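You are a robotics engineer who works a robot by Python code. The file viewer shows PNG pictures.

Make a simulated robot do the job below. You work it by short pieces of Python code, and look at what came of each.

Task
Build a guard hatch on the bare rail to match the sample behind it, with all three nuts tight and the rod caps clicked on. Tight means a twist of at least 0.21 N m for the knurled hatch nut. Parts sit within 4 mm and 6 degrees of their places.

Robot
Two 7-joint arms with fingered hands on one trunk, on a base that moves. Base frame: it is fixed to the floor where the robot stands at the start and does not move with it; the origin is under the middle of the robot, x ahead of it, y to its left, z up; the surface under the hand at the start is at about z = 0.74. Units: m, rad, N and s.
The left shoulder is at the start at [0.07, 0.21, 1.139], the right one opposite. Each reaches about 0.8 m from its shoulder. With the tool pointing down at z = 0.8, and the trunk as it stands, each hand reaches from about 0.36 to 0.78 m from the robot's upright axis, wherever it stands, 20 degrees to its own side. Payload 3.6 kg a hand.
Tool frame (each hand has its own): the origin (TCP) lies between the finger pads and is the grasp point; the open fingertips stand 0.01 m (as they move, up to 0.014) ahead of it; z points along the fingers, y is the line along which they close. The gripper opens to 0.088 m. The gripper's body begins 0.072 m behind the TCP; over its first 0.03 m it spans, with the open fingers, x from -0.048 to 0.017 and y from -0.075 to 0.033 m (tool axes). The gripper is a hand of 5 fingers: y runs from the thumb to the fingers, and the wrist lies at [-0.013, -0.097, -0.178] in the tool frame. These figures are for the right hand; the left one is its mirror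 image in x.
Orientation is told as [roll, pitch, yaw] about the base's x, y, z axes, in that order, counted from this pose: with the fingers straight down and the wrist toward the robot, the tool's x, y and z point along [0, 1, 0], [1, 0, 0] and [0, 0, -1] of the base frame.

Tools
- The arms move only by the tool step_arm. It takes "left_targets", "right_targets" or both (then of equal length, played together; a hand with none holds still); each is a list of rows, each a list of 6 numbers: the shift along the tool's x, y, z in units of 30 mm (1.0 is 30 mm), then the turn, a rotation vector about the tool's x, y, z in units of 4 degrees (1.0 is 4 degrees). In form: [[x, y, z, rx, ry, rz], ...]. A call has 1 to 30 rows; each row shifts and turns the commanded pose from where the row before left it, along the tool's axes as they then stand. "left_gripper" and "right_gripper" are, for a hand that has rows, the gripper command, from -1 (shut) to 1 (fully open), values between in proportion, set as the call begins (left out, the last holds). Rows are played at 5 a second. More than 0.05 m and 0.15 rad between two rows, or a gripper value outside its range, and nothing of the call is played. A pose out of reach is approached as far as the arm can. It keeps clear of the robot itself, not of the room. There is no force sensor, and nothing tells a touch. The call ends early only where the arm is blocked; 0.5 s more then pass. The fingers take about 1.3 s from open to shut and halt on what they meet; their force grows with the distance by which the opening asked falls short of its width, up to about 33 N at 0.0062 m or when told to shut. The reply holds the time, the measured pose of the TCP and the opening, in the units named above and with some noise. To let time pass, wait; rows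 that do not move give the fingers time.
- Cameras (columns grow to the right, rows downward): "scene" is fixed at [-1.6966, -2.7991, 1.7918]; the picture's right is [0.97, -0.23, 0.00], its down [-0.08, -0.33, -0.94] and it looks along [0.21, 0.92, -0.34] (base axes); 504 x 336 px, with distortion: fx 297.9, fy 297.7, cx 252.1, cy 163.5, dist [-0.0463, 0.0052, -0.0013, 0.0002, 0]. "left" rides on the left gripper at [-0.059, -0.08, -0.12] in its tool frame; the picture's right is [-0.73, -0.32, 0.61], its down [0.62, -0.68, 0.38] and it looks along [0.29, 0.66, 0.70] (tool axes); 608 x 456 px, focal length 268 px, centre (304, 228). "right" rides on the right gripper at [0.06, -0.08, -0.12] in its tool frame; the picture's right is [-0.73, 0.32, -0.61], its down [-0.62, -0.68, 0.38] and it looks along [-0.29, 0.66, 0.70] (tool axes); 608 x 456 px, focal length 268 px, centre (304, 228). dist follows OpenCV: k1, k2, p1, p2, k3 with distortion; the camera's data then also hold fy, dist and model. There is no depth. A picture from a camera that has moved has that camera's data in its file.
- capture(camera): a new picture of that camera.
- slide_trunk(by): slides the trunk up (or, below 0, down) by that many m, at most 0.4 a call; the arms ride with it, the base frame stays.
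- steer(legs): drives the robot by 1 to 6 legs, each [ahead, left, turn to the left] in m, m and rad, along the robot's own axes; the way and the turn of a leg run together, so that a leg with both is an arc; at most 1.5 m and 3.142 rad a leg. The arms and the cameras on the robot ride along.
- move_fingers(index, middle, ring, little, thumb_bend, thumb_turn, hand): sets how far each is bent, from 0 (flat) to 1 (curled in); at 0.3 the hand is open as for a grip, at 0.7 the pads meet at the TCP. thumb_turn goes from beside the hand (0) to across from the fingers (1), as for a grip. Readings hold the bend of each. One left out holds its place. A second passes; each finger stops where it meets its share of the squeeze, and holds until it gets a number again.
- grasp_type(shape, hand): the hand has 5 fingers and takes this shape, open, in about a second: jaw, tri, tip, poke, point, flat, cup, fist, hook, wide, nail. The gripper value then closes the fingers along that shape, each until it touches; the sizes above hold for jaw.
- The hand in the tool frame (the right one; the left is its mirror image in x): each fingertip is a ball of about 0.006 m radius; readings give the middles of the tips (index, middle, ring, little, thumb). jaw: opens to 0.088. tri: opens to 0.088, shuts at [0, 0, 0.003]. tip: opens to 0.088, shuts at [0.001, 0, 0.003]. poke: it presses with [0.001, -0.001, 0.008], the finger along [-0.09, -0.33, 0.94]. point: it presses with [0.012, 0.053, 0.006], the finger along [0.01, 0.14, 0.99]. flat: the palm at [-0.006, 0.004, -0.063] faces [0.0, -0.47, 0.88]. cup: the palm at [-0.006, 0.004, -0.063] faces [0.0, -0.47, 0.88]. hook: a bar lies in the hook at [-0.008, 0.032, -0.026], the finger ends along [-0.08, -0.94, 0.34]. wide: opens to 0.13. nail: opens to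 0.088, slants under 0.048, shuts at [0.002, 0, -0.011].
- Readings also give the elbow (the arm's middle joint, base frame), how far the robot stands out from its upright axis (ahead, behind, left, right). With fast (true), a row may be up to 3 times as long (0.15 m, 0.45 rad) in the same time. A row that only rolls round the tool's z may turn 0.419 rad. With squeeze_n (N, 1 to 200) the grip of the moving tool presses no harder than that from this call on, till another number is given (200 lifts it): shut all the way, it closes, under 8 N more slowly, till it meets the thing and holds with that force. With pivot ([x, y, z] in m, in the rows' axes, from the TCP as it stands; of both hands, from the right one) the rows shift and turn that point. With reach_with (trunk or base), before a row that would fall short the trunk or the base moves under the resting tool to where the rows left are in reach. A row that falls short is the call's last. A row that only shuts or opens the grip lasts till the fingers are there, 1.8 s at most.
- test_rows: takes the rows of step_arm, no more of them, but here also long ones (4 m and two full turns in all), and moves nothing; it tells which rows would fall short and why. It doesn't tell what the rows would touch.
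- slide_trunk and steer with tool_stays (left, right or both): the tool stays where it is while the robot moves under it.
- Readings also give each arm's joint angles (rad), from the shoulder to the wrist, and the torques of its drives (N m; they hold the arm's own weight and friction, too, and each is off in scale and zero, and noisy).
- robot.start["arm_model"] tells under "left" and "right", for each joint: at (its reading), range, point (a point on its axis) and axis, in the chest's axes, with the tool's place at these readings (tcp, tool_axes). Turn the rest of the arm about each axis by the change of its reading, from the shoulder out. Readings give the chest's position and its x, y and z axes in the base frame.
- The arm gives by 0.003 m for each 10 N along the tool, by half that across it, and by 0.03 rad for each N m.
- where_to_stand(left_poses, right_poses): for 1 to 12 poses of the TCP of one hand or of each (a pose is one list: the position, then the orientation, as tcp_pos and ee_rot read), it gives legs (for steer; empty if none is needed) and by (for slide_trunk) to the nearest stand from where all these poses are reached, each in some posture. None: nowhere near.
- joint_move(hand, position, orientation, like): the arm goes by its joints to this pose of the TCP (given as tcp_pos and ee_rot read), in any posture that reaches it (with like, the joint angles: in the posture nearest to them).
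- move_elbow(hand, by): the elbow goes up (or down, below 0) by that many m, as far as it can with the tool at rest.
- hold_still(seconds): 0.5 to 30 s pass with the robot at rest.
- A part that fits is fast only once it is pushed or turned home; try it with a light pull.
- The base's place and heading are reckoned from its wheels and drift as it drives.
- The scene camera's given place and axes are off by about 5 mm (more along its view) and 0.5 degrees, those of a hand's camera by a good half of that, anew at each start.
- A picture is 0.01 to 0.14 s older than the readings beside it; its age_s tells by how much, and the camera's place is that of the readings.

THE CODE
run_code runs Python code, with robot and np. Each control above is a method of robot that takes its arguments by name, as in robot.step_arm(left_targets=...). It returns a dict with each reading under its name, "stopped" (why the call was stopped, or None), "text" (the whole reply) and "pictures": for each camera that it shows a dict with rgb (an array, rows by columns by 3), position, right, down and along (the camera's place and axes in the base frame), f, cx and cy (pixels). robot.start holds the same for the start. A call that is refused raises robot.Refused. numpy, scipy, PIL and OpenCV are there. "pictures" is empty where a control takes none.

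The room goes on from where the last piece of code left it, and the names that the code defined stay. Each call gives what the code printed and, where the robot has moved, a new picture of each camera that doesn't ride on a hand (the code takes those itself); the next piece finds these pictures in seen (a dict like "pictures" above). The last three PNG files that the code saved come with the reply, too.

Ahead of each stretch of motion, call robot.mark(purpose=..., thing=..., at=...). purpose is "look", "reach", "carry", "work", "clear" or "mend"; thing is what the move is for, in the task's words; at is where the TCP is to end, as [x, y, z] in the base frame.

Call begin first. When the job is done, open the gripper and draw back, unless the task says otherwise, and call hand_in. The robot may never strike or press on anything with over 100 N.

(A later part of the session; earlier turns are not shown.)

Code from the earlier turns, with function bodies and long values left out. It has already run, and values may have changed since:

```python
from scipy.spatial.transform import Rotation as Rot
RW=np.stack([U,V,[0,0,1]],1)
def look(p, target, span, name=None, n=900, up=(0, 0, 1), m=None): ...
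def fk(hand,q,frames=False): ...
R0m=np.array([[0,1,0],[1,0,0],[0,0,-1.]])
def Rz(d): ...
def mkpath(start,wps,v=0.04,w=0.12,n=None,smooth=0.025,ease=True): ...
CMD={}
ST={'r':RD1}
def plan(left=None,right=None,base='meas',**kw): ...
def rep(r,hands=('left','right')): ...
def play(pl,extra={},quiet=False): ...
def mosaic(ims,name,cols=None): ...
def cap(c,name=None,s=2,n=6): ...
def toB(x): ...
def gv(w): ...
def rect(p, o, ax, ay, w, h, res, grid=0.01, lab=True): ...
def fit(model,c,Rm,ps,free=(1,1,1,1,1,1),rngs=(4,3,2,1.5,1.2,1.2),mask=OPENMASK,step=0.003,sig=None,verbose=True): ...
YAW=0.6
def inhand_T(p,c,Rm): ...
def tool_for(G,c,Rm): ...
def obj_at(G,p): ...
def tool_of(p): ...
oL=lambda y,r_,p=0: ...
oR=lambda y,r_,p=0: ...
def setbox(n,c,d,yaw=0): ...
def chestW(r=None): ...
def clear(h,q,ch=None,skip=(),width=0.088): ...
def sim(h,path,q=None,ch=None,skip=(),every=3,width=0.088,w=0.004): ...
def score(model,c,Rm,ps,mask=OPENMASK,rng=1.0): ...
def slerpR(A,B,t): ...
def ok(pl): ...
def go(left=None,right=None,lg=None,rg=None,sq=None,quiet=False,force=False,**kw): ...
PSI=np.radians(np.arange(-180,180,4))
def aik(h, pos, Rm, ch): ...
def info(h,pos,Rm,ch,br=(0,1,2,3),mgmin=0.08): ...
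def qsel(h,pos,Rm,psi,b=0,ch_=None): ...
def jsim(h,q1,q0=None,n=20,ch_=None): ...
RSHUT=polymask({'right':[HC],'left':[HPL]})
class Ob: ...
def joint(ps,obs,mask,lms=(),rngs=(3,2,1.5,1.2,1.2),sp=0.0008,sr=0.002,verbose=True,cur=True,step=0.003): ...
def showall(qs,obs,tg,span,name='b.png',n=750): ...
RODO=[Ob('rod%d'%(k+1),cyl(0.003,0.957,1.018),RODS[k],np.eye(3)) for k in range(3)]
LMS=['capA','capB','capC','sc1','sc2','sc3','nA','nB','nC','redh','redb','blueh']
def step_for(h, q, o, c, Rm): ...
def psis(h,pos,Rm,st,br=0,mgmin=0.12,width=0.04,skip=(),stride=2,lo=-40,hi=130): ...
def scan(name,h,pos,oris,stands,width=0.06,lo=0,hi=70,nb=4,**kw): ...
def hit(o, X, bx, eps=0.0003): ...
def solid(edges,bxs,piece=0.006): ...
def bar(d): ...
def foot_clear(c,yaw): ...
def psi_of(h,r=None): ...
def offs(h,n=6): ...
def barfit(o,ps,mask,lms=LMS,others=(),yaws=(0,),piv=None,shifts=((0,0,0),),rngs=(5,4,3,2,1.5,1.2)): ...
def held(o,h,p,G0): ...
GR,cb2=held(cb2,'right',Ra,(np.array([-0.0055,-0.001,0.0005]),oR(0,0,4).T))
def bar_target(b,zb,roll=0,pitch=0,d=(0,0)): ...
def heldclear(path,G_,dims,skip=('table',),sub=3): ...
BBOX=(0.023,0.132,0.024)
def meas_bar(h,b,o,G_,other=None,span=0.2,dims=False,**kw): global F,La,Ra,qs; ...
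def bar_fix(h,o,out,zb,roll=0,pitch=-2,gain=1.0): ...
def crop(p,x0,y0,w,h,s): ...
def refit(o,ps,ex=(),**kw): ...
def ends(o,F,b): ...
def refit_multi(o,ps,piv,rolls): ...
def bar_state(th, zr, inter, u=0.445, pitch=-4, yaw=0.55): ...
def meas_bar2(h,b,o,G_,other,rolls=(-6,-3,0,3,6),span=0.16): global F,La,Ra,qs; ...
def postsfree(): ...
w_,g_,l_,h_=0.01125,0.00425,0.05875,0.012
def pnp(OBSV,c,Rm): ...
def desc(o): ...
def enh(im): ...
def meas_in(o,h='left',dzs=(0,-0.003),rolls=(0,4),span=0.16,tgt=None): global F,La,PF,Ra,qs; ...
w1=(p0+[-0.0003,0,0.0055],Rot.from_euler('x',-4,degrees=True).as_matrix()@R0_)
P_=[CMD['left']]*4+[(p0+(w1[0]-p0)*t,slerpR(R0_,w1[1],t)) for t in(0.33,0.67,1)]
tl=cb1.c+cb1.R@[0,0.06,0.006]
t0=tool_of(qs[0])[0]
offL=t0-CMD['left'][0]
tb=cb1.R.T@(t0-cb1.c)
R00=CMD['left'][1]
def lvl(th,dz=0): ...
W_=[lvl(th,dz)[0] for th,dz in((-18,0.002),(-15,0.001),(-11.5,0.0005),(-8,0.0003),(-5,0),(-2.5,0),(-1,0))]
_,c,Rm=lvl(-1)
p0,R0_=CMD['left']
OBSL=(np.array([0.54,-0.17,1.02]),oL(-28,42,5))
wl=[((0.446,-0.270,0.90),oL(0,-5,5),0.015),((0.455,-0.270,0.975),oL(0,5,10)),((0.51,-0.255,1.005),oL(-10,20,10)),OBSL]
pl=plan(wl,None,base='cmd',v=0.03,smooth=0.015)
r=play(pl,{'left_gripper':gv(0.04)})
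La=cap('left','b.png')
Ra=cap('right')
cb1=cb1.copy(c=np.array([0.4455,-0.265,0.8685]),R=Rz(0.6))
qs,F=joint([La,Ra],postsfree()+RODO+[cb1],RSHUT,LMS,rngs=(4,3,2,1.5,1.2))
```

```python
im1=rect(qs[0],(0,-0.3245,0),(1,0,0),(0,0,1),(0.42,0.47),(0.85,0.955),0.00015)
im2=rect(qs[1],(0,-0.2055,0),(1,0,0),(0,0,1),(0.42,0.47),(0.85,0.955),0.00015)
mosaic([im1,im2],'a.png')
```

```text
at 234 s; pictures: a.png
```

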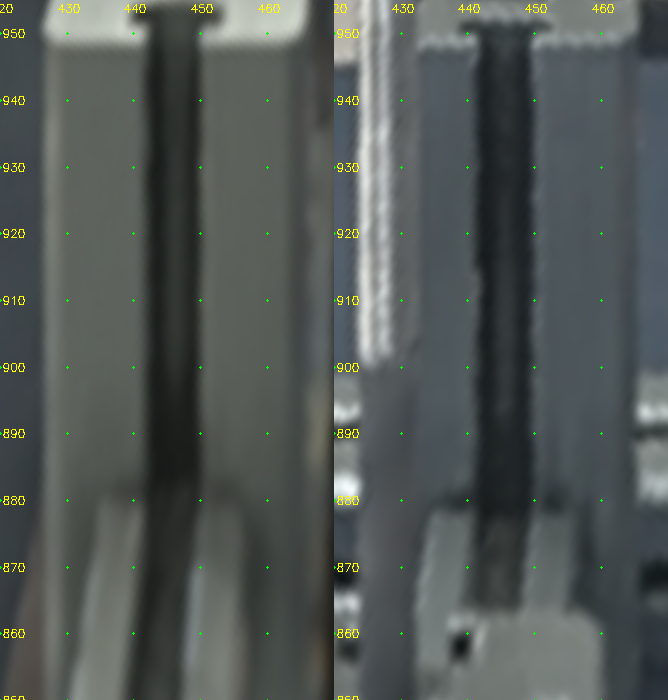

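```python
cb2=cb2.copy(dims=np.array((0.0225,0.1175,0.024,0.1315)),dsig=None)
GR,cb2=held(cb2,'right',Ra,GR)
c,Rm=bar_target(1,0.9575,0,-3);hr=tool_for(GR,c,Rm);print(hr[0],Rot.from_matrix(hr[1]@R0m.T).as_euler('xyz',degrees=True),info('right',hr[0],hr[1],chestW()[0]),psi_of('right'))
wr=[((0.53,-0.44,1.0),oR(8,12,7)),((0.50,hr[0][1],0.99),hr[1]),((0.462,hr[0][1],0.982),hr[1],0.02),(hr[0],hr[1],0.012)]
pl=plan(None,wr,base='cmd',v=0.03,smooth=0.015);q=sim('right',pl['right'],width=0.025,every=2);heldclear(pl['right'],GR,BBOX);print(ok(pl))
p2=mkpath(pl['right'][-1],[(hr[0]-[0,0,0.10],hr[1])],v=0.02);sim('right',p2,q=q,width=0.025,every=3)
```

```text
right [-0.0058 -0.0002  0.0015] [5.5  3.64 1.47]
[ 0.4463 -0.419   0.9705] [-5.3563 -6.7614 -0.5276]  b0 psi -28..12 best -16 m0.28 b1 psi -24..12 best -12 m0.26 (1, 128, 0.23)
0 [ 0.54 -0.52  1.02] q [ 1.43  0.81 -2.28  1.4   0.35  0.49  1.8 ] err 0.000 elbow [ 0.32 -0.78  1.35] (0.069, 'rod3', 'thumb')
2 [ 0.538 -0.503  1.016] q [ 1.42  0.84 -2.2   1.56  0.32  0.2   1.78] err 0.000 elbow [ 0.32 -0.78  1.35] (0.063, 'rod3', 'thumb')
4 [ 0.534 -0.475  1.009] q [ 1.3   0.85 -2.01  1.76  0.32 -0.28  1.69] err 0.000 elbow [ 0.31 -0.78  1.32] (0.053, 'rod3', 'th')
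6 [ 0.53  -0.447  1.002] q [ 1.15  0.76 -1.84  1.86  0.22 -0.73  1.69] err 0.000 elbow [ 0.32 -0.76  1.29] (0.047, 'rod3', 'palm')
8 [ 0.515 -0.43   0.995] q [ 1.09  0.62 -1.8   1.89  0.19 -1.14  1.68] err 0.000 elbow [ 0.33 -0.72  1.27] (0.054, 'rod3', 'palm')
10 [ 0.491 -0.419  0.988] q [ 1.06  0.49 -1.82  1.9   0.19 -1.41  1.7 ] err 0.007 elbow [ 0.34 -0.69  1.25] (0.048, 'rod2', 'th')
12 [ 0.458 -0.419  0.979] q [ 1.03  0.49 -1.87  1.97  0.13 -1.41  1.77] err 0.025 elbow [ 0.34 -0.69  1.24] (0.037, 'post2', 'fing')
14 [ 0.446 -0.419  0.971] q [ 1.01  0.49 -1.9   1.98  0.11 -1.41  1.8 ] err 0.029 elbow [ 0.34 -0.69  1.24] (0.028, 'post2', 'fing')
worst [((0.028, 'fing', 14), 'post2'), ((0.034, 'kn', 14), 'rod2'), ((0.047, 'palm', 6), 'rod3'), ((0.069, 'thumb', 5), 'post3')]
held [((0.0089, 14.0), 'post2'), ((0.0089, 14.0), 'post3'), ((0.0112, 12.333333333333334), 'rod3'), ((0.0115, 12.0), 'rod2')]
True
0 [ 0.446 -0.419  0.971] q [ 1.02  0.48 -1.9   1.98  0.11 -1.41  1.8 ] err 0.029 elbow [ 0.34 -0.69  1.24] (0.028, 'post2', 'fing')
3 [ 0.446 -0.419  0.93 ] q [ 0.92  0.46 -1.89  1.84  0.03 -1.41  1.8 ] err 0.006 elbow [ 0.32 -0.68  1.21] (0.034, 'post2', 'fing')
6 [ 0.446 -0.419  0.877] q [ 0.76  0.42 -1.81  1.65 -0.09 -1.32  1.77] err 0.000 elbow [ 0.3  -0.67  1.18] (0.014, 'pan_y', 'thumb')
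7 [ 0.446 -0.419  0.871] q [ 0.72  0.42 -1.78  1.62 -0.12 -1.3   1.75] err 0.000 elbow [ 0.29 -0.67  1.17] (0.01, 'pan_y', 'thumb')
worst [((0.01, 'thumb', 7), 'pan_y'), ((0.026, 'kn', 6), 'post3'), ((0.027, 'fing', 1), 'post2'), ((0.034, 'kn', 0), 'rod2')]
at 234 s; pictures: scene
```

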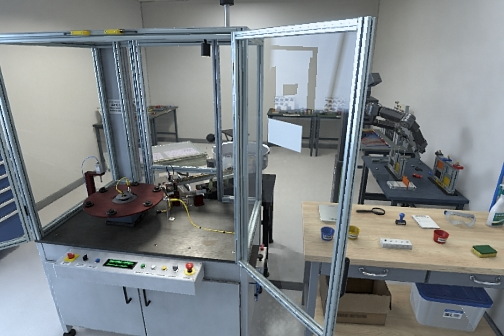

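```python
P1=np.array([0.52,hr[0][1],0.99])
print(info('right',P1,hr[1],chestW()[0]))
def jpath(h,q1,n=20):
    q0=np.array(ST['r'][h+'_joint angles']);cp_,cR=chestW();return [(cR@fk(h,q0+(q1-q0)*t)[0]+cp_,cR@fk(h,q0+(q1-q0)*t)[1]) for t in np.linspace(0,1,n+1)]
for psi in(-10,0,10,20):
    q1=qsel('right',P1,hr[1],psi);jsim('right',q1);heldclear(jpath('right',q1),GR,BBOX)
print([p[0].round(3).tolist() for p in jpath('right',qsel('right',P1,hr[1],0),8)])
```

```text
b0 psi -20..128 best -8 m0.22 b1 psi -16..128 best -8 m0.19
[ 0.02 -0.13 -0.39  1.81 -0.47 -1.19  0.35] tcp range [ 0.515 -0.519  0.988] [ 0.568 -0.216  1.088] (0.027, 'rod2', 'thumb')
held [((0.0214, 4.0), 'rod2'), ((0.0301, 9.0), 'rod1'), ((0.0489, 20.0), 'post2'), ((0.0489, 20.0), 'post3')]
[ 0.07 -0.03 -0.47  1.81 -0.42 -1.24  0.46] tcp range [ 0.519 -0.519  0.988] [ 0.562 -0.24   1.063] (0.029, 'rod2', 'thumb')
held [((0.0243, 4.333333333333333), 'rod2'), ((0.038, 10.0), 'rod1'), ((0.0489, 20.0), 'post2'), ((0.049, 20.0), 'post3')]
[ 0.12  0.06 -0.56  1.81 -0.37 -1.28  0.57] tcp range [ 0.519 -0.519  0.988] [ 0.556 -0.264  1.042] (0.031, 'rod2', 'thumb')
held [((0.027, 5.0), 'rod2'), ((0.049, 20.0), 'post2'), ((0.049, 20.0), 'post3'), ((0.0539, 11.0), 'rod1')]
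[ 0.22  0.19 -0.71  1.81 -0.29 -1.34  0.74] tcp range [ 0.519 -0.519  0.986] [ 0.549 -0.301  1.024] (0.03, 'post2', 'thumb')
held [((0.0335, 5.666666666666667), 'rod2'), ((0.049, 20.0), 'post2'), ((0.0491, 20.0), 'post3'), ((0.0578, 20.0), 'rod3')]
[[0.539, -0.519, 1.024], [0.532, -0.433, 1.002], [0.523, -0.352, 0.999], [0.52, -0.286, 1.013], [0.527, -0.247, 1.038], [0.543, -0.242, 1.059], [0.559, -0.274, 1.061], [0.557, -0.338, 1.037], [0.519, -0.42, 0.988]]
at 234 s; pictures: none, as the robot has not moved
```

```python
def prof(h,pos,Rm,st=None,br=0,ps=range(-30,135,15)):
    st=chestW()[0] if st is None else st;cp_=np.array(st[:3],float);cR=Rz(st[3] if len(st)>3 else 0)
    o=aik(h,cR.T@(np.array(pos,float)-cp_),cR.T@Rm,np.zeros(3))
    if o is None: print('out');return
    Q,M,E,Wc=o;d=np.degrees(PSI);print(' '.join('%d:%.2f'%(p,M[br,np.abs(d-p).argmin()]) for p in ps));return Q[br],E@cR.T+cp_
prof('right',hr[0],hr[1]);prof('right',hr[0]-[0,0,0.1],hr[1]);prof('right',P1,hr[1])
Q,E=prof('right',(0.525,-0.43,0.995),oR(4,6,12));d=np.degrees(PSI)
for p in(0,20,60,100,120): k=np.abs(d-p).argmin();print(p,Q[k].round(2),E[k].round(3),clear('right',Q[k],width=0.025)[0])
```

```text
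-30:0.07 -15:0.28 0:0.17 15:0.07 30:0.00 45:-0.06 60:-0.10 75:-0.11 90:-0.09 105:-0.04 120:0.04
-30:0.12 -15:0.30 0:0.47 15:0.36 30:0.28 45:0.20 60:0.15 75:0.11 90:0.11 105:0.12 120:0.06
-30:-0.04 -15:0.17 0:0.18 15:0.09 30:0.05 45:0.01 60:0.00 75:0.02 90:0.06 105:0.12 120:0.21
-30:-0.03 -15:0.19 0:0.40 15:0.37 30:0.36 45:0.34 60:0.33 75:0.33 90:0.33 105:0.35 120:0.20
0 [-0.02  0.01 -0.32  1.88 -0.13 -1.01  0.3 ] [ 0.124 -0.562  1.09 ] (0.044, 'rod3', 'palm')
20 [ 0.1   0.26 -0.55  1.88 -0.1  -1.05  0.63] [ 0.157 -0.632  1.1  ] (0.044, 'rod3', 'palm')
60 [ 0.56  0.61 -1.19  1.88 -0.02 -1.08  1.29] [ 0.253 -0.723  1.177] (0.045, 'rod3', 'palm')
100 [ 1.23  0.59 -2.02  1.88  0.06 -1.07  1.94] [ 0.351 -0.719  1.295] (0.045, 'rod3', 'palm')
120 [ 1.49  0.43 -2.36  1.88  0.1  -1.05  2.27] [ 0.386 -0.679  1.352] (0.045, 'rod3', 'palm')
at 234 s; pictures: none, as the robot has not moved
```

```python
robot.mark(purpose='carry',thing='crossbar',at=toB(hr[0]))
r=go(None,[((0.525,-0.43,0.995),oR(4,6,12))],base='cmd',v=0.025,rg=-1.0);print(psi_of('right'))
if psi_of('right')[0]==0:
    ez=(RW.T@np.array(r['right_elbow']))[2];r=robot.move_elbow(hand='right',by=float(1.093-ez));rep(r,('right',));print(psi_of('right'),r['text'][:200])
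Ra=cap('right','a.png');GR,cb2=held(cb2,'right',Ra,GR)
```

```text
right [ 0.5269 -0.4303  0.9981]  err mm [ 1.9 -0.3  3.1] deg [ 0.35 -0.34 -0.09] w 0.01 q [ 1.04  0.65 -1.77  1.9   0.04 -1.09  1.74] tq [11.9  1.9  5.9  2.5 -0.8 -0.2  0.2]
t 236.6 stopped None chest [ 0.0307 -0.3614  1.3952]
(0, 88, 0.33)
right [ 0.5264 -0.4309  0.9981]  err mm [ 1.4 -0.9  3.1] deg [ 0.29 -0.12 -0.09] w 0.0099 q [ 0.08  0.22 -0.52  1.89 -0.1  -1.05  0.58] tq [ 6.9 -0.4  2.3  5.7 -0.4  0.6  0.2]
t 238.6 stopped None chest [ 0.0301 -0.3611  1.3949]
(0, 16, 0.37) time_s: 238.6
left_tcp_pos: [0.4391, -0.3537, 1.0195]
left_ee_rot: [-0.737, -0.098, -0.864]
left_width: 0.04
left_shape: tri
left_bend: [0.52, 0.52, 0.95, 0.96, 0.5, 1.0]
left_fingertips: [[-0.0085, 0
right [-0.0056  0.0007  0.0031] [ 1.4   3.95 -0.8 ]
at 239 s; pictures: scene, a.png
```

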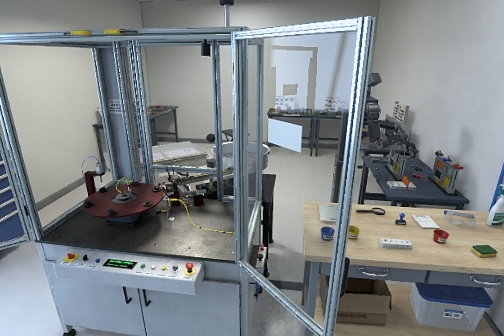

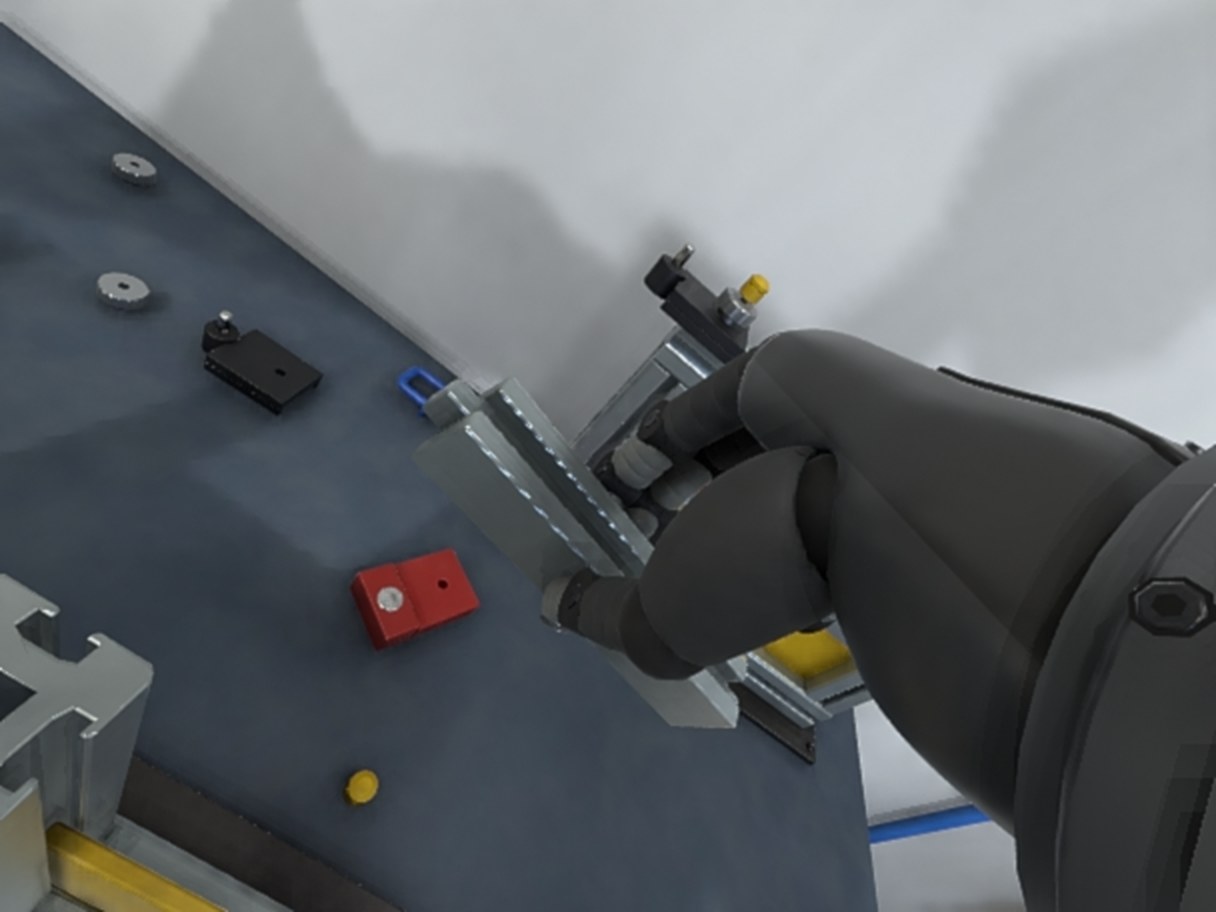

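```python
print(r['right_fingertips'],r['right_bend'])
La=cap('left')
c,Rm=obj_at(GR,Ra);o=refit_multi(cb2.copy(c=c,R=Rm),[Ra,La],tool_of(Ra)[0],(3,6,9,12,15,18))
qs,F=refit(o,[Ra,La],rngs=(3,2,1.5,1.2));cb2=F['cb2'];GR=inhand_T(qs[0],cb2.c,cb2.R);print('G',GR[0].round(4),Rot.from_matrix(R0m@GR[1]).as_euler('xyz',degrees=True).round(2))
showall(qs,[cb2],cb2.c,0.16,'a.png')
mosaic([look(qs[0],cb2.c,0.09,n=700,up=(1e-3,0,1))['rgb'],look(qs[1],cb2.c,0.12,n=700,up=(1e-3,0,1))['rgb']],'b.png')
```

```text
[[0.0055, 0.0126, 0.0045], [-0.0081, 0.0121, 0.0026], [-0.0211, -0.0032, -0.0551], [-0.0314, -0.0039, -0.0592], [0.0016, -0.0147, 0.0019]] [0.63, 0.65, 1.0, 1.0, 0.62, 1.0]
[(159, 12), (156, 15), (155, 6), (141, 9), (128, 3), (69, 18)]
E mm/mrad [[-0.6, 0.4, -0.2, 0.8, 0.5, 0.6], [-0.6, -0.4, 0.2, 0.0, -1.0, -2.3]] lm [(0, 'capB'), (0, 'sc1'), (0, 'nA'), (0, 'nB'), (0, 'redh'), (0, 'redb'), (1, 'capB'), (1, 'sc1'), (1, 'sc2'), (1, 'sc3'), (1, 'nB'), (1, 'redh'), (1, 'redb')]
  post1 [ 0.4446 -0.1854  0.8685] rpy [0.   0.   1.88] n [0, 91]
  post2 [ 0.4456 -0.3449  0.8685] rpy [0.   0.   0.18] n [98, 183]
  post3 [ 0.4461 -0.5047  0.8685] rpy [0.   0.   0.15] n [0, 158]
  cb2 [ 0.5276 -0.434   0.993 ] rpy [ 19.92 -11.48   2.08] dims [ 22.5 117.5  24.  131.5] n [134, 167]
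G [-0.004   0.0005  0.0045] [13.23  0.52 -1.79]
at 239 s; pictures: a.png, b.png
```

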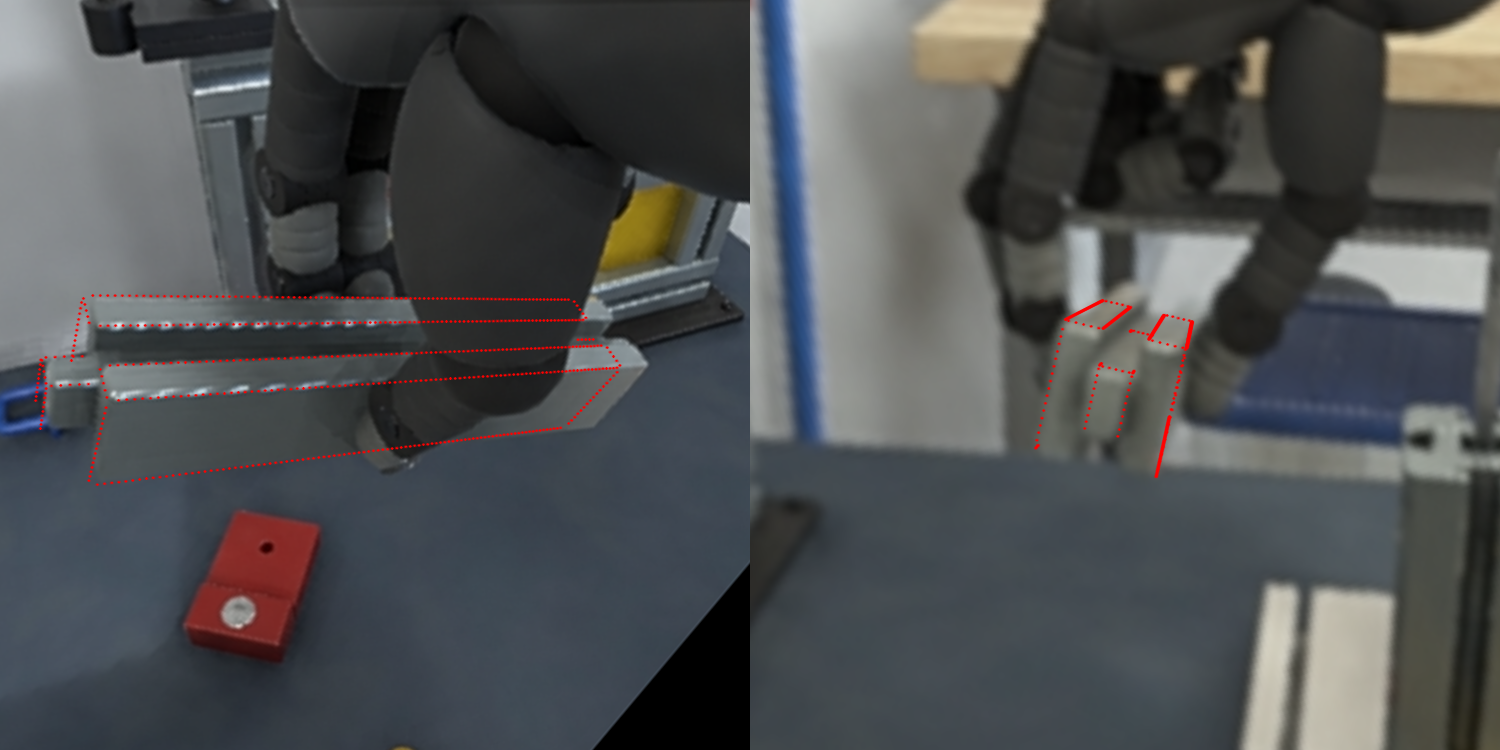

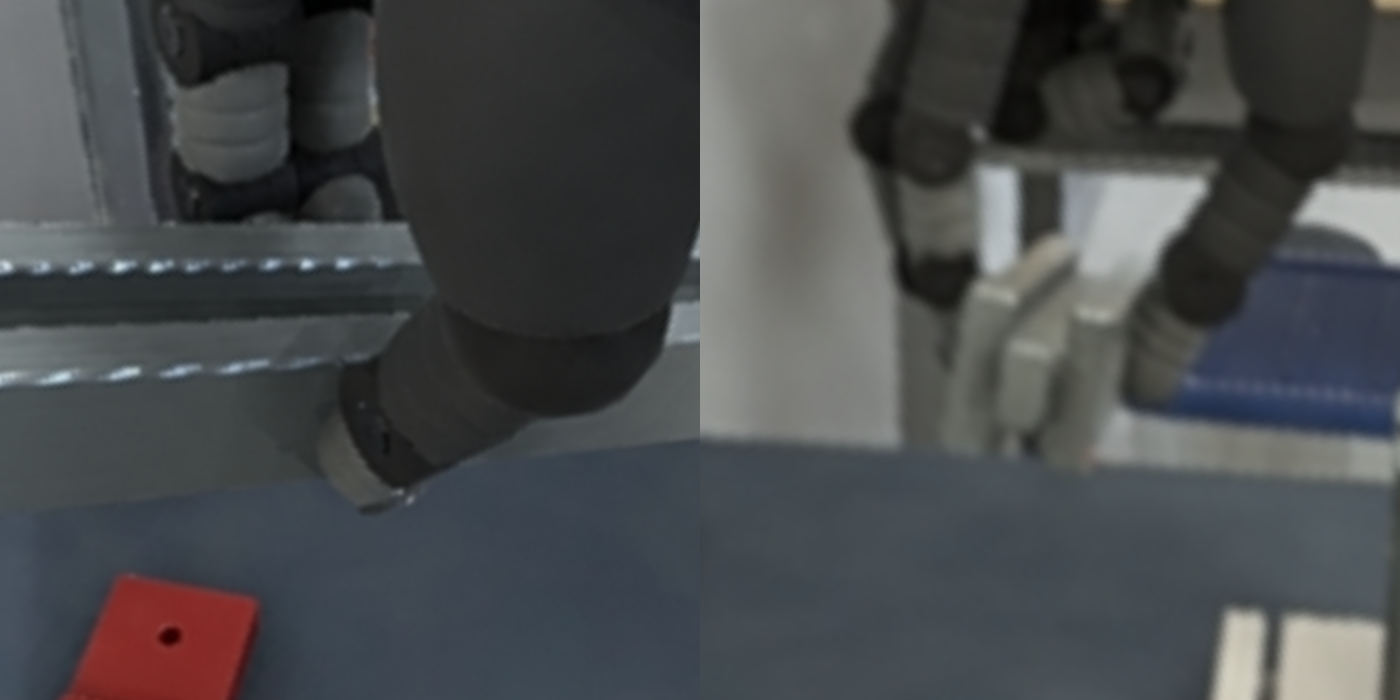

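```python
VA=look(qs[0],cb2.c,0.16,n=750,up=(1e-3,0,1));VB=look(qs[1],cb2.c,0.16,n=750,up=(1e-3,0,1))
c,Rm=pnp([(VA,(-w_,l_,h_),(108,400)),(VA,(-w_,l_,-h_),(92,487)),(VA,(w_,l_,h_),(90,295)),(VA,(-w_,-l_,h_),(648,366)),(VA,(-w_,-l_,-h_),(595,428)),(VA,(-0.003,0.0657,0.006),(48,385)),(VB,(w_,l_,h_),(313,328)),(VB,(-w_,l_,h_),(430,348))],cb2.c,cb2.R)
qs,F=refit(cb2.copy(c=c,R=Rm),[Ra,La],rngs=(2,1.5,1.2,1.2));cb2=F['cb2'];GR=inhand_T(qs[0],cb2.c,cb2.R);print('G',GR[0].round(4),Rot.from_matrix(R0m@GR[1]).as_euler('xyz',degrees=True).round(2),score(cb2.model(),cb2.c,cb2.R,qs,mask=RSHUT))
showall(qs,[cb2],cb2.c,0.16,'a.png')
```

```text
res px [-2. -1.  3. -0. -2.  2.  1. -1. -2.  2.  2.  1. -3. -3.  2.  1.]
E mm/mrad [[-0.7, 0.5, -0.0, 0.9, 0.3, 0.1], [-0.7, -0.5, 0.0, 0.6, -0.8, -1.6]] lm [(0, 'capB'), (0, 'sc1'), (0, 'nA'), (0, 'nB'), (0, 'redh'), (0, 'redb'), (1, 'capB'), (1, 'sc1'), (1, 'sc2'), (1, 'sc3'), (1, 'nB'), (1, 'redh'), (1, 'redb')]
  post1 [ 0.4447 -0.1854  0.8685] rpy [0.   0.   1.87] n [0, 89]
  post2 [ 0.4456 -0.3451  0.8685] rpy [0.   0.   0.25] n [98, 174]
  post3 [ 0.4461 -0.5047  0.8685] rpy [0.   0.   0.08] n [0, 153]
  cb2 [ 0.5257 -0.4364  0.9939] rpy [ 16.8  -10.38  -0.51] dims [ 22.5 117.5  24.  131.5] n [181, 247]
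G [-0.006  -0.0014  0.0027] [ 9.6   1.3  -4.47] 293.4985081581504
at 239 s; pictures: a.png
```

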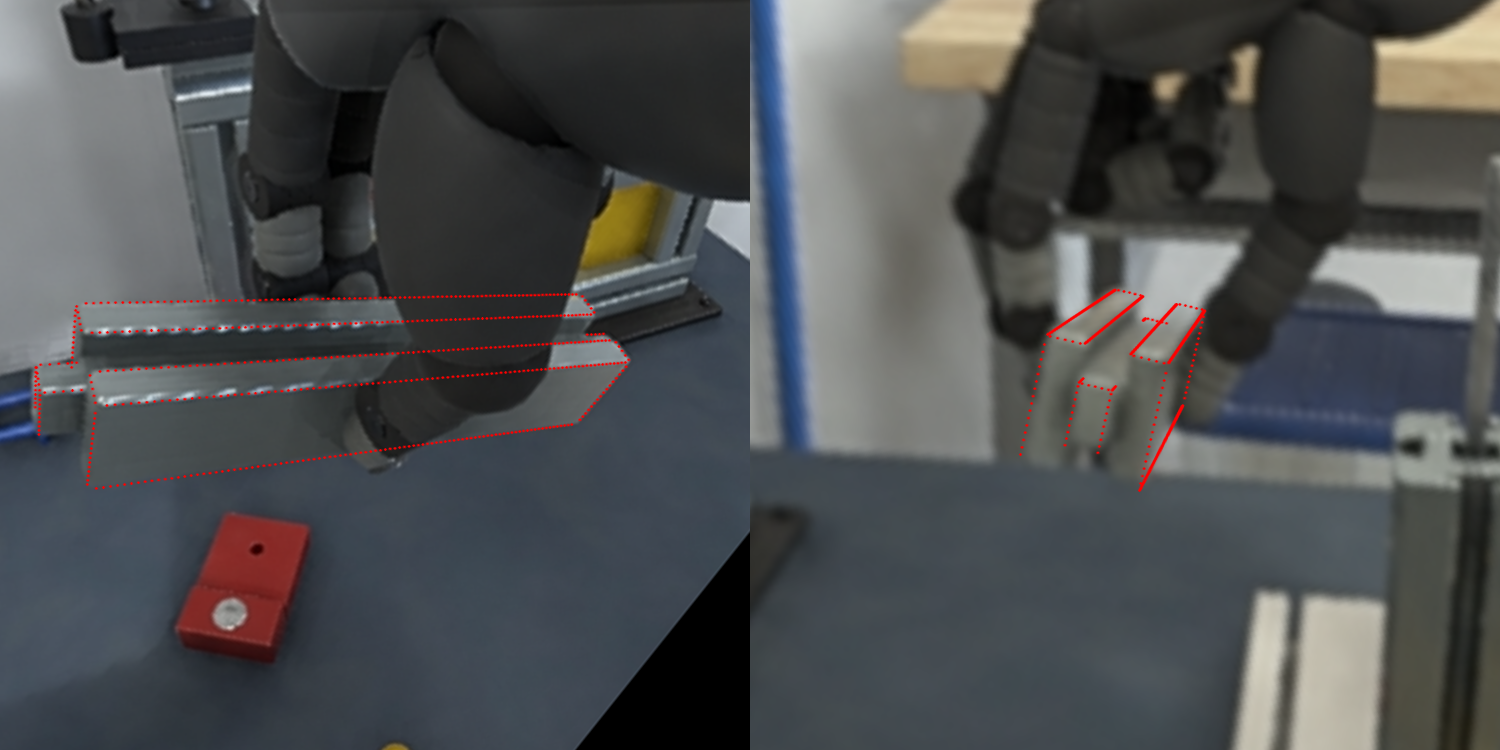

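```python
c,Rm=bar_target(1,0.961,4,-5,d=(0,-0.0005));hr=tool_for(GR,c,Rm);print(hr[0],Rot.from_matrix(hr[1]@R0m.T).as_euler('xyz',degrees=True));prof('right',hr[0],hr[1])
off=tool_of(qs[0])[0]-CMD['right'][0];print(off);off=off*[1,1,0.6]
wr=[(np.array((0.50,hr[0][1],0.99))-off,hr[1]),(np.array((0.462,hr[0][1],0.985))-off,hr[1],0.02),(hr[0]-off,hr[1],0.012)]
pl=plan(None,wr,base='cmd',v=0.025,smooth=0.012);q=sim('right',pl['right'],width=0.025,every=0);heldclear([(p+off,R_) for p,R_ in pl['right']],GR,BBOX);assert ok(pl)
r=play(pl);print(psi_of('right'))
def meas_bar2(h,b,o,G_,other,rolls=(-3,0,3),yaws=(-2,2),span=0.16):
    global Ra,La,qs,F
    Ra=cap('right');La=cap('left');ps=[La,Ra] if h=='left' else [Ra,La]
    c0,R0_=obj_at(G_,ps[0]);piv=tool_of(ps[0])[0];best=[]
    for dr in rolls:
        for dy in yaws:
            Q=Rot.from_euler('xz',[dr,dy],degrees=True).as_matrix();c,Rm=fit(o.model(),piv+Q@(c0-piv),Q@R0_,ps,mask=RSHUT,rngs=(4,3,2,1.5,1.2),verbose=False)[:2];best.append((score(o.model(),c,Rm,ps,mask=RSHUT),c,Rm))
    best.sort(key=lambda x:-x[0]);print([round(x[0]) for x in best]);o=o.copy(c=best[0][1],R=best[0][2])
    qs,F=refit(o,ps,[],rngs=(2.5,2,1.5,1.2,1.2));o=F[o.name];G_=inhand_T(qs[0],o.c,o.R)
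    print('G',G_[0].round(4),Rot.from_matrix(R0m@G_[1]).as_euler('xyz',degrees=True).round(2));out=ends(o,F,b)
    showall(qs,[x for x in F.values() if x.w>0.01],o.c,span);return o,G_,out
cb2,GR,out=meas_bar2('right',1,cb2,GR,None,rolls=(0,3,6))
```

```text
[ 0.4468 -0.419   0.9751] [-6.0816 -5.8332  5.2027]
-30:0.05 -15:0.27 0:0.19 15:0.10 30:0.05 45:-0.01 60:-0.03 75:-0.04 90:-0.02 105:0.03 120:0.10
[ 0.001  -0.0007  0.0025]
worst [((0.046, 'fing', 7), 'post2'), ((0.046, 'palm', 0), 'rod3'), ((0.048, 'kn', 7), 'rod2'), ((0.059, 'fing', 7), 'post3')]
held [((0.0075, 7.0), 'post3'), ((0.01, 5.333333333333333), 'rod3'), ((0.0113, 5.0), 'rod2'), ((0.0167, 7.0), 'post2')]
right [ 0.4467 -0.42    0.9759]  err mm [ 0.9 -1.7  2.2] deg [ 0.12 -0.16 -0.09] w 0.01 q [-0.02  0.21 -0.69  2.   -0.37 -1.3   0.62] tq [ 4.8 -0.7  1.9  5.4 -0.6  0.3  0.3]
t 240.5 stopped None chest [ 0.0311 -0.3598  1.3962]
(0, 12, 0.12)
[224, 224, 172, 156, 147, 128]
E mm/mrad [[-0.9, -1.1, 0.2, -1.1, -1.0, -1.4], [-0.4, -0.6, 0.4, -0.1, -1.3, -0.4]] lm [(0, 'capB'), (0, 'sc1'), (0, 'nB'), (0, 'blueh'), (1, 'capB'), (1, 'sc1'), (1, 'sc2'), (1, 'sc3'), (1, 'nB'), (1, 'redh'), (1, 'redb')]
  post1 [ 0.4448 -0.1854  0.8685] rpy [0.   0.   1.79] n [0, 94]
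  post2 [ 0.4456 -0.3457  0.8685] rpy [0.   0.   0.55] n [203, 192]
  post3 [ 0.4461 -0.5055  0.8685] rpy [0.   0.   0.09] n [199, 78]
  cb2 [ 0.4466 -0.4255  0.9735] rpy [ 4.65 -4.85  3.2 ] dims [ 22.5 117.5  24.  131.5] n [191, 160]
G [-0.0065 -0.0012  0.0025] [10.47  1.23 -1.8 ]
  left end: gap 0.3 mm, tongue du -2.6 mm, body bottom z 0.9664
  right end: gap 2.5 mm, tongue du 5.0 mm, body bottom z 0.9569
at 241 s; pictures: scene, b.png
```

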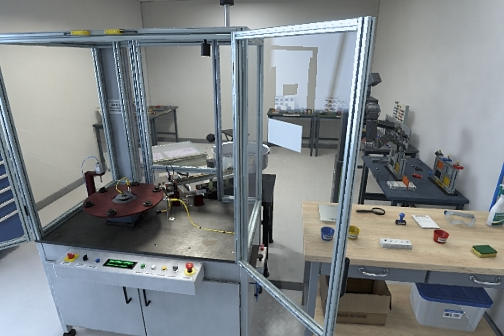

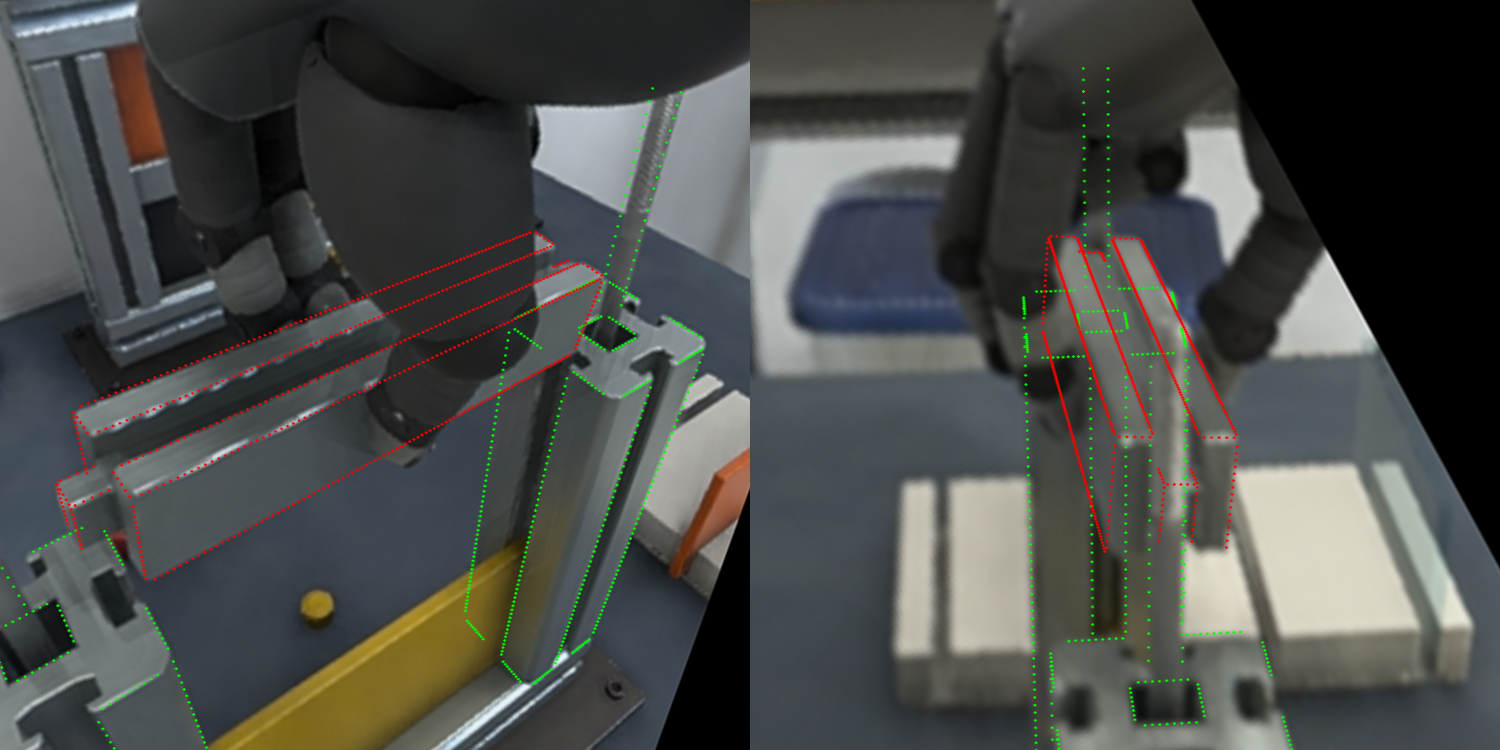

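```python
def bar_fix2(h,o,out,zlow,tilt,pitch=-4,yawgain=1.0,bias=0.0):
    (gl,dl),(gr,dr)=out;Y=Rz(YAW);e=Rot.from_matrix(o.R).as_euler('xyz',degrees=True)
    yaw=e[2]+yawgain*np.degrees((dl-dr)/0.126);Rm=Rz(yaw)@Rot.from_euler('xy',[tilt,pitch],degrees=True).as_matrix()
    t=o.c+o.R@[0,0,-0.006]-Y[:,0]*(dl+dr)/2;bt=o.c+o.R@[0,0,-0.012]+Y[:,1]*((gl-gr)/2+bias)
    c=t+Rm@[0,0,0.006];c[1]=(bt+Rm@[0,0,0.012])[1];c[2]=zlow+0.05875*abs(np.sin(np.radians(tilt)))+0.012
    w=step_for(h,qs[0],o,c,Rm);print('step mm',np.round((w[0]-CMD[h][0])*1e3,1),np.degrees(Rot.from_matrix(w[1]@CMD[h][1].T).as_rotvec()).round(2));return w
w1=bar_fix2('right',cb2,out,0.952,4,yawgain=0.85,bias=0.0002);w2=bar_fix2('right',cb2,out,0.9448,4,yawgain=0.85,bias=0.0002)
r=play({'right':[CMD['right'],w1,((w1[0]+w2[0])/2,w2[1]),w2]})
cb2,GR,out=meas_bar2('right',1,cb2,GR,None,rolls=(-2,2))
```

```text
step mm [-0.7 -0.7 -5.5] [-0.68  0.83 -2.99]
step mm [ -0.7  -0.7 -12.7] [-0.68  0.83 -2.99]
right [ 0.4463 -0.418   0.963 ]  err mm [1.3 1.  2.1] deg [ 0.13 -0.32  0.03] w 0.0093 q [-0.03  0.18 -0.69  1.95 -0.42 -1.3   0.67] tq [ 4.9 -1.4  1.7  5.3 -0.8  0.3  0.3]
t 241.6 stopped None chest [ 0.0311 -0.3598  1.3962]
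[123, 112, 108, 98]
E mm/mrad [[-0.7, -0.3, 1.4, -4.6, -1.5, -0.7], [-0.5, -0.6, 0.5, 0.0, -1.0, -1.4]] lm [(0, 'capB'), (0, 'sc1'), (0, 'nB'), (1, 'capB'), (1, 'sc1'), (1, 'sc2'), (1, 'sc3'), (1, 'nB'), (1, 'redh'), (1, 'redb')]
  post1 [ 0.4448 -0.1855  0.8685] rpy [0.   0.   1.74] n [0, 94]
  post2 [ 0.4456 -0.3449  0.8685] rpy [ 0.    0.   -0.22] n [206, 183]
  post3 [ 0.4462 -0.5059  0.8685] rpy [ 0.    0.   -0.16] n [189, 75]
  cb2 [ 0.4454 -0.4233  0.9585] rpy [ 0.84  3.72 -0.82] dims [ 22.5 117.5  24.  131.5] n [88, 99]
G [-0.0047 -0.0017  0.0034] [ 7.28  9.05 -1.98]
  left end: gap -0.5 mm, tongue du 0.5 mm, body bottom z 0.9474
  right end: gap 4.1 mm, tongue du -2.1 mm, body bottom z 0.9457
at 242 s; pictures: scene, b.png
```

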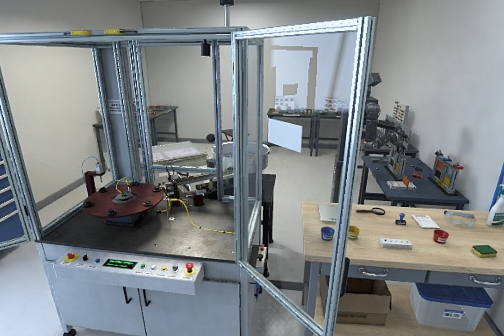

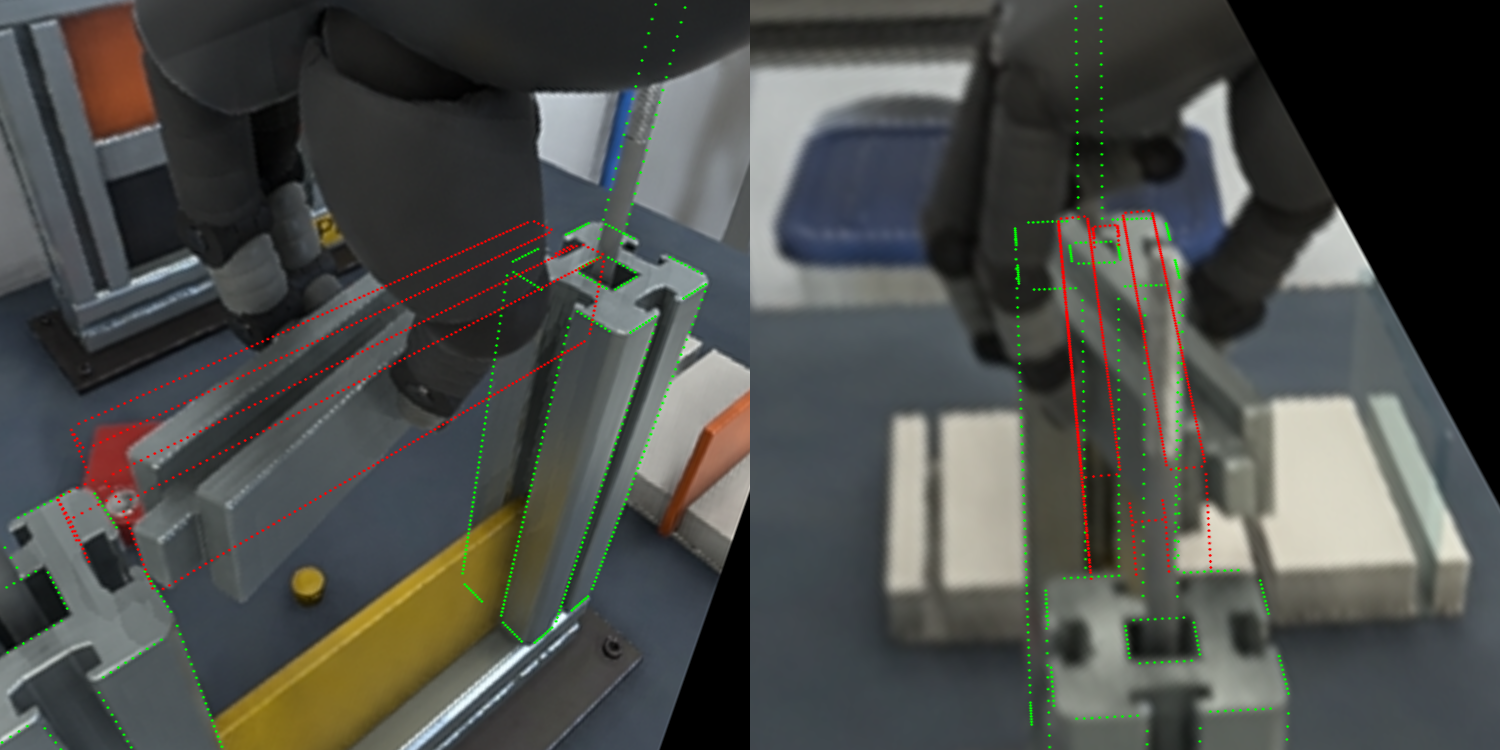

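```python
print(r['right_fingertips'],r['right_bend'])
VA=look(qs[0],cb2.c,0.16,n=750,up=(1e-3,0,1));VB=look(qs[1],cb2.c,0.16,n=750,up=(1e-3,0,1))
c,Rm=pnp([(VA,(-w_,l_,h_),(228,515)),(VA,(-w_,l_,-h_),(240,600)),(VA,(w_,l_,h_),(128,452)),(VA,(-g_,l_,h_),(197,490)),(VA,(-0.003,0.0657,0.006),(160,545)),(VB,(-w_,l_,h_),(522,402)),(VB,(-w_,l_,-h_),(522,512)),(VB,(-0.003,0.0657,0.006),(503,458))],cb2.c,Rz(12)@cb2.R)
o=cb2.copy(c=c,R=Rm);desc(o)
best=[]
for dr in(-3,0,3):
    for dy in(-3,0,3):
        Q=Rot.from_euler('xz',[dr,dy],degrees=True).as_matrix();pv=o.c+o.R@[0,l_,0];c,Rm=fit(o.model(),pv+Q@(o.c-pv),Q@o.R,[Ra,La],mask=RSHUT,rngs=(4,3,2,1.5,1.2),verbose=False)[:2];best.append((score(o.model(),c,Rm,[Ra,La],mask=RSHUT),c,Rm))
best.sort(key=lambda x:-x[0]);print([round(x[0]) for x in best]);o=o.copy(c=best[0][1],R=best[0][2])
qs,F=refit(o,[Ra,La],rngs=(2,1.5,1.2,1.2));cb2=F['cb2'];GR=inhand_T(qs[0],cb2.c,cb2.R);print('G',GR[0].round(4),Rot.from_matrix(R0m@GR[1]).as_euler('xyz',degrees=True).round(2));desc(cb2)
tp,Rt=tool_of(qs[0]);print('tips in bar frame',[(cb2.R.T@(tp+Rt@np.array(t)-cb2.c)).round(4).tolist() for t in r['right_fingertips']])
showall(qs,[cb2],cb2.c,0.16,'a.png')
mosaic([enh(look(qs[0],cb2.c,0.09,n=700,up=(1e-3,0,1))['rgb']),enh(look(qs[1],cb2.c,0.12,n=700,up=(1e-3,0,1))['rgb'])],'b.png')
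```

```text
[[0.0064, 0.0124, 0.004], [-0.0071, 0.0135, 0.0039], [-0.0211, -0.0032, -0.0551], [-0.0314, -0.0039, -0.0592], [-0.0039, -0.0147, 0.002]] [0.64, 0.62, 1.0, 1.0, 0.61, 1.0]
res px [ 2. -5.  5. -0. -5. -6. -2. -1.  2. -4.  7.  6.  3.  6.  2.  4.]
[ 0.4494 -0.428   0.9625] [-0.2  2.3 17.9]
 tongue tip top/bot [[0.4293, -0.3657, 0.9711], [0.4292, -0.3653, 0.9591]] body corners [[0.4208, -0.376, 0.9768], [0.4422, -0.3691, 0.9769], [0.4205, -0.3751, 0.9528], [0.442, -0.3682, 0.9529]]
 tongue tip top/bot [[0.4697, -0.4907, 0.9658], [0.4696, -0.4902, 0.9538]] body corners [[0.4569, -0.4877, 0.972], [0.4783, -0.4808, 0.9721], [0.4567, -0.4868, 0.948], [0.4781, -0.4799, 0.9481]]
[206, 205, 205, 205, 205, 184, 141, 141, 128]
E mm/mrad [[-0.6, -0.3, 1.4, -4.6, -1.4, -0.7], [-0.2, -0.6, 0.7, -0.1, -2.0, 0.3]] lm [(0, 'capB'), (0, 'sc1'), (0, 'nB'), (1, 'capB'), (1, 'sc1'), (1, 'sc2'), (1, 'sc3'), (1, 'nB'), (1, 'redh'), (1, 'redb')]
  post1 [ 0.4449 -0.1853  0.8685] rpy [0.   0.   1.74] n [0, 91]
  post2 [ 0.4457 -0.3449  0.8685] rpy [ 0.    0.   -0.19] n [206, 180]
  post3 [ 0.4463 -0.5061  0.8685] rpy [ 0.    0.   -0.16] n [187, 75]
  cb2 [ 0.4485 -0.428   0.9609] rpy [ 3.81  0.63 17.14] dims [ 22.5 117.5  24.  131.5] n [129, 155]
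G [-0.0097  0.0013  0.002 ] [11.54  3.75 15.57]
[ 0.4485 -0.428   0.9609] [ 0.6  3.8 17.1]
 tongue tip top/bot [[0.4294, -0.3657, 0.9712], [0.4291, -0.365, 0.9593]] body corners [[0.4209, -0.376, 0.9769], [0.4424, -0.3694, 0.9766], [0.4202, -0.3746, 0.9529], [0.4417, -0.368, 0.9527]]
 tongue tip top/bot [[0.468, -0.491, 0.9625], [0.4676, -0.4903, 0.9505]] body corners [[0.4554, -0.4881, 0.9691], [0.4769, -0.4815, 0.9688], [0.4547, -0.4866, 0.9451], [0.4762, -0.48, 0.9449]]
tips in bar frame [[0.0151, 0.0121, -0.0035], [0.0126, -0.001, -0.0009], [-0.0111, 0.0017, 0.0573], [-0.0148, -0.007, 0.063], [-0.0138, 0.0095, -0.0029]]
at 242 s; pictures: a.png, b.png
```

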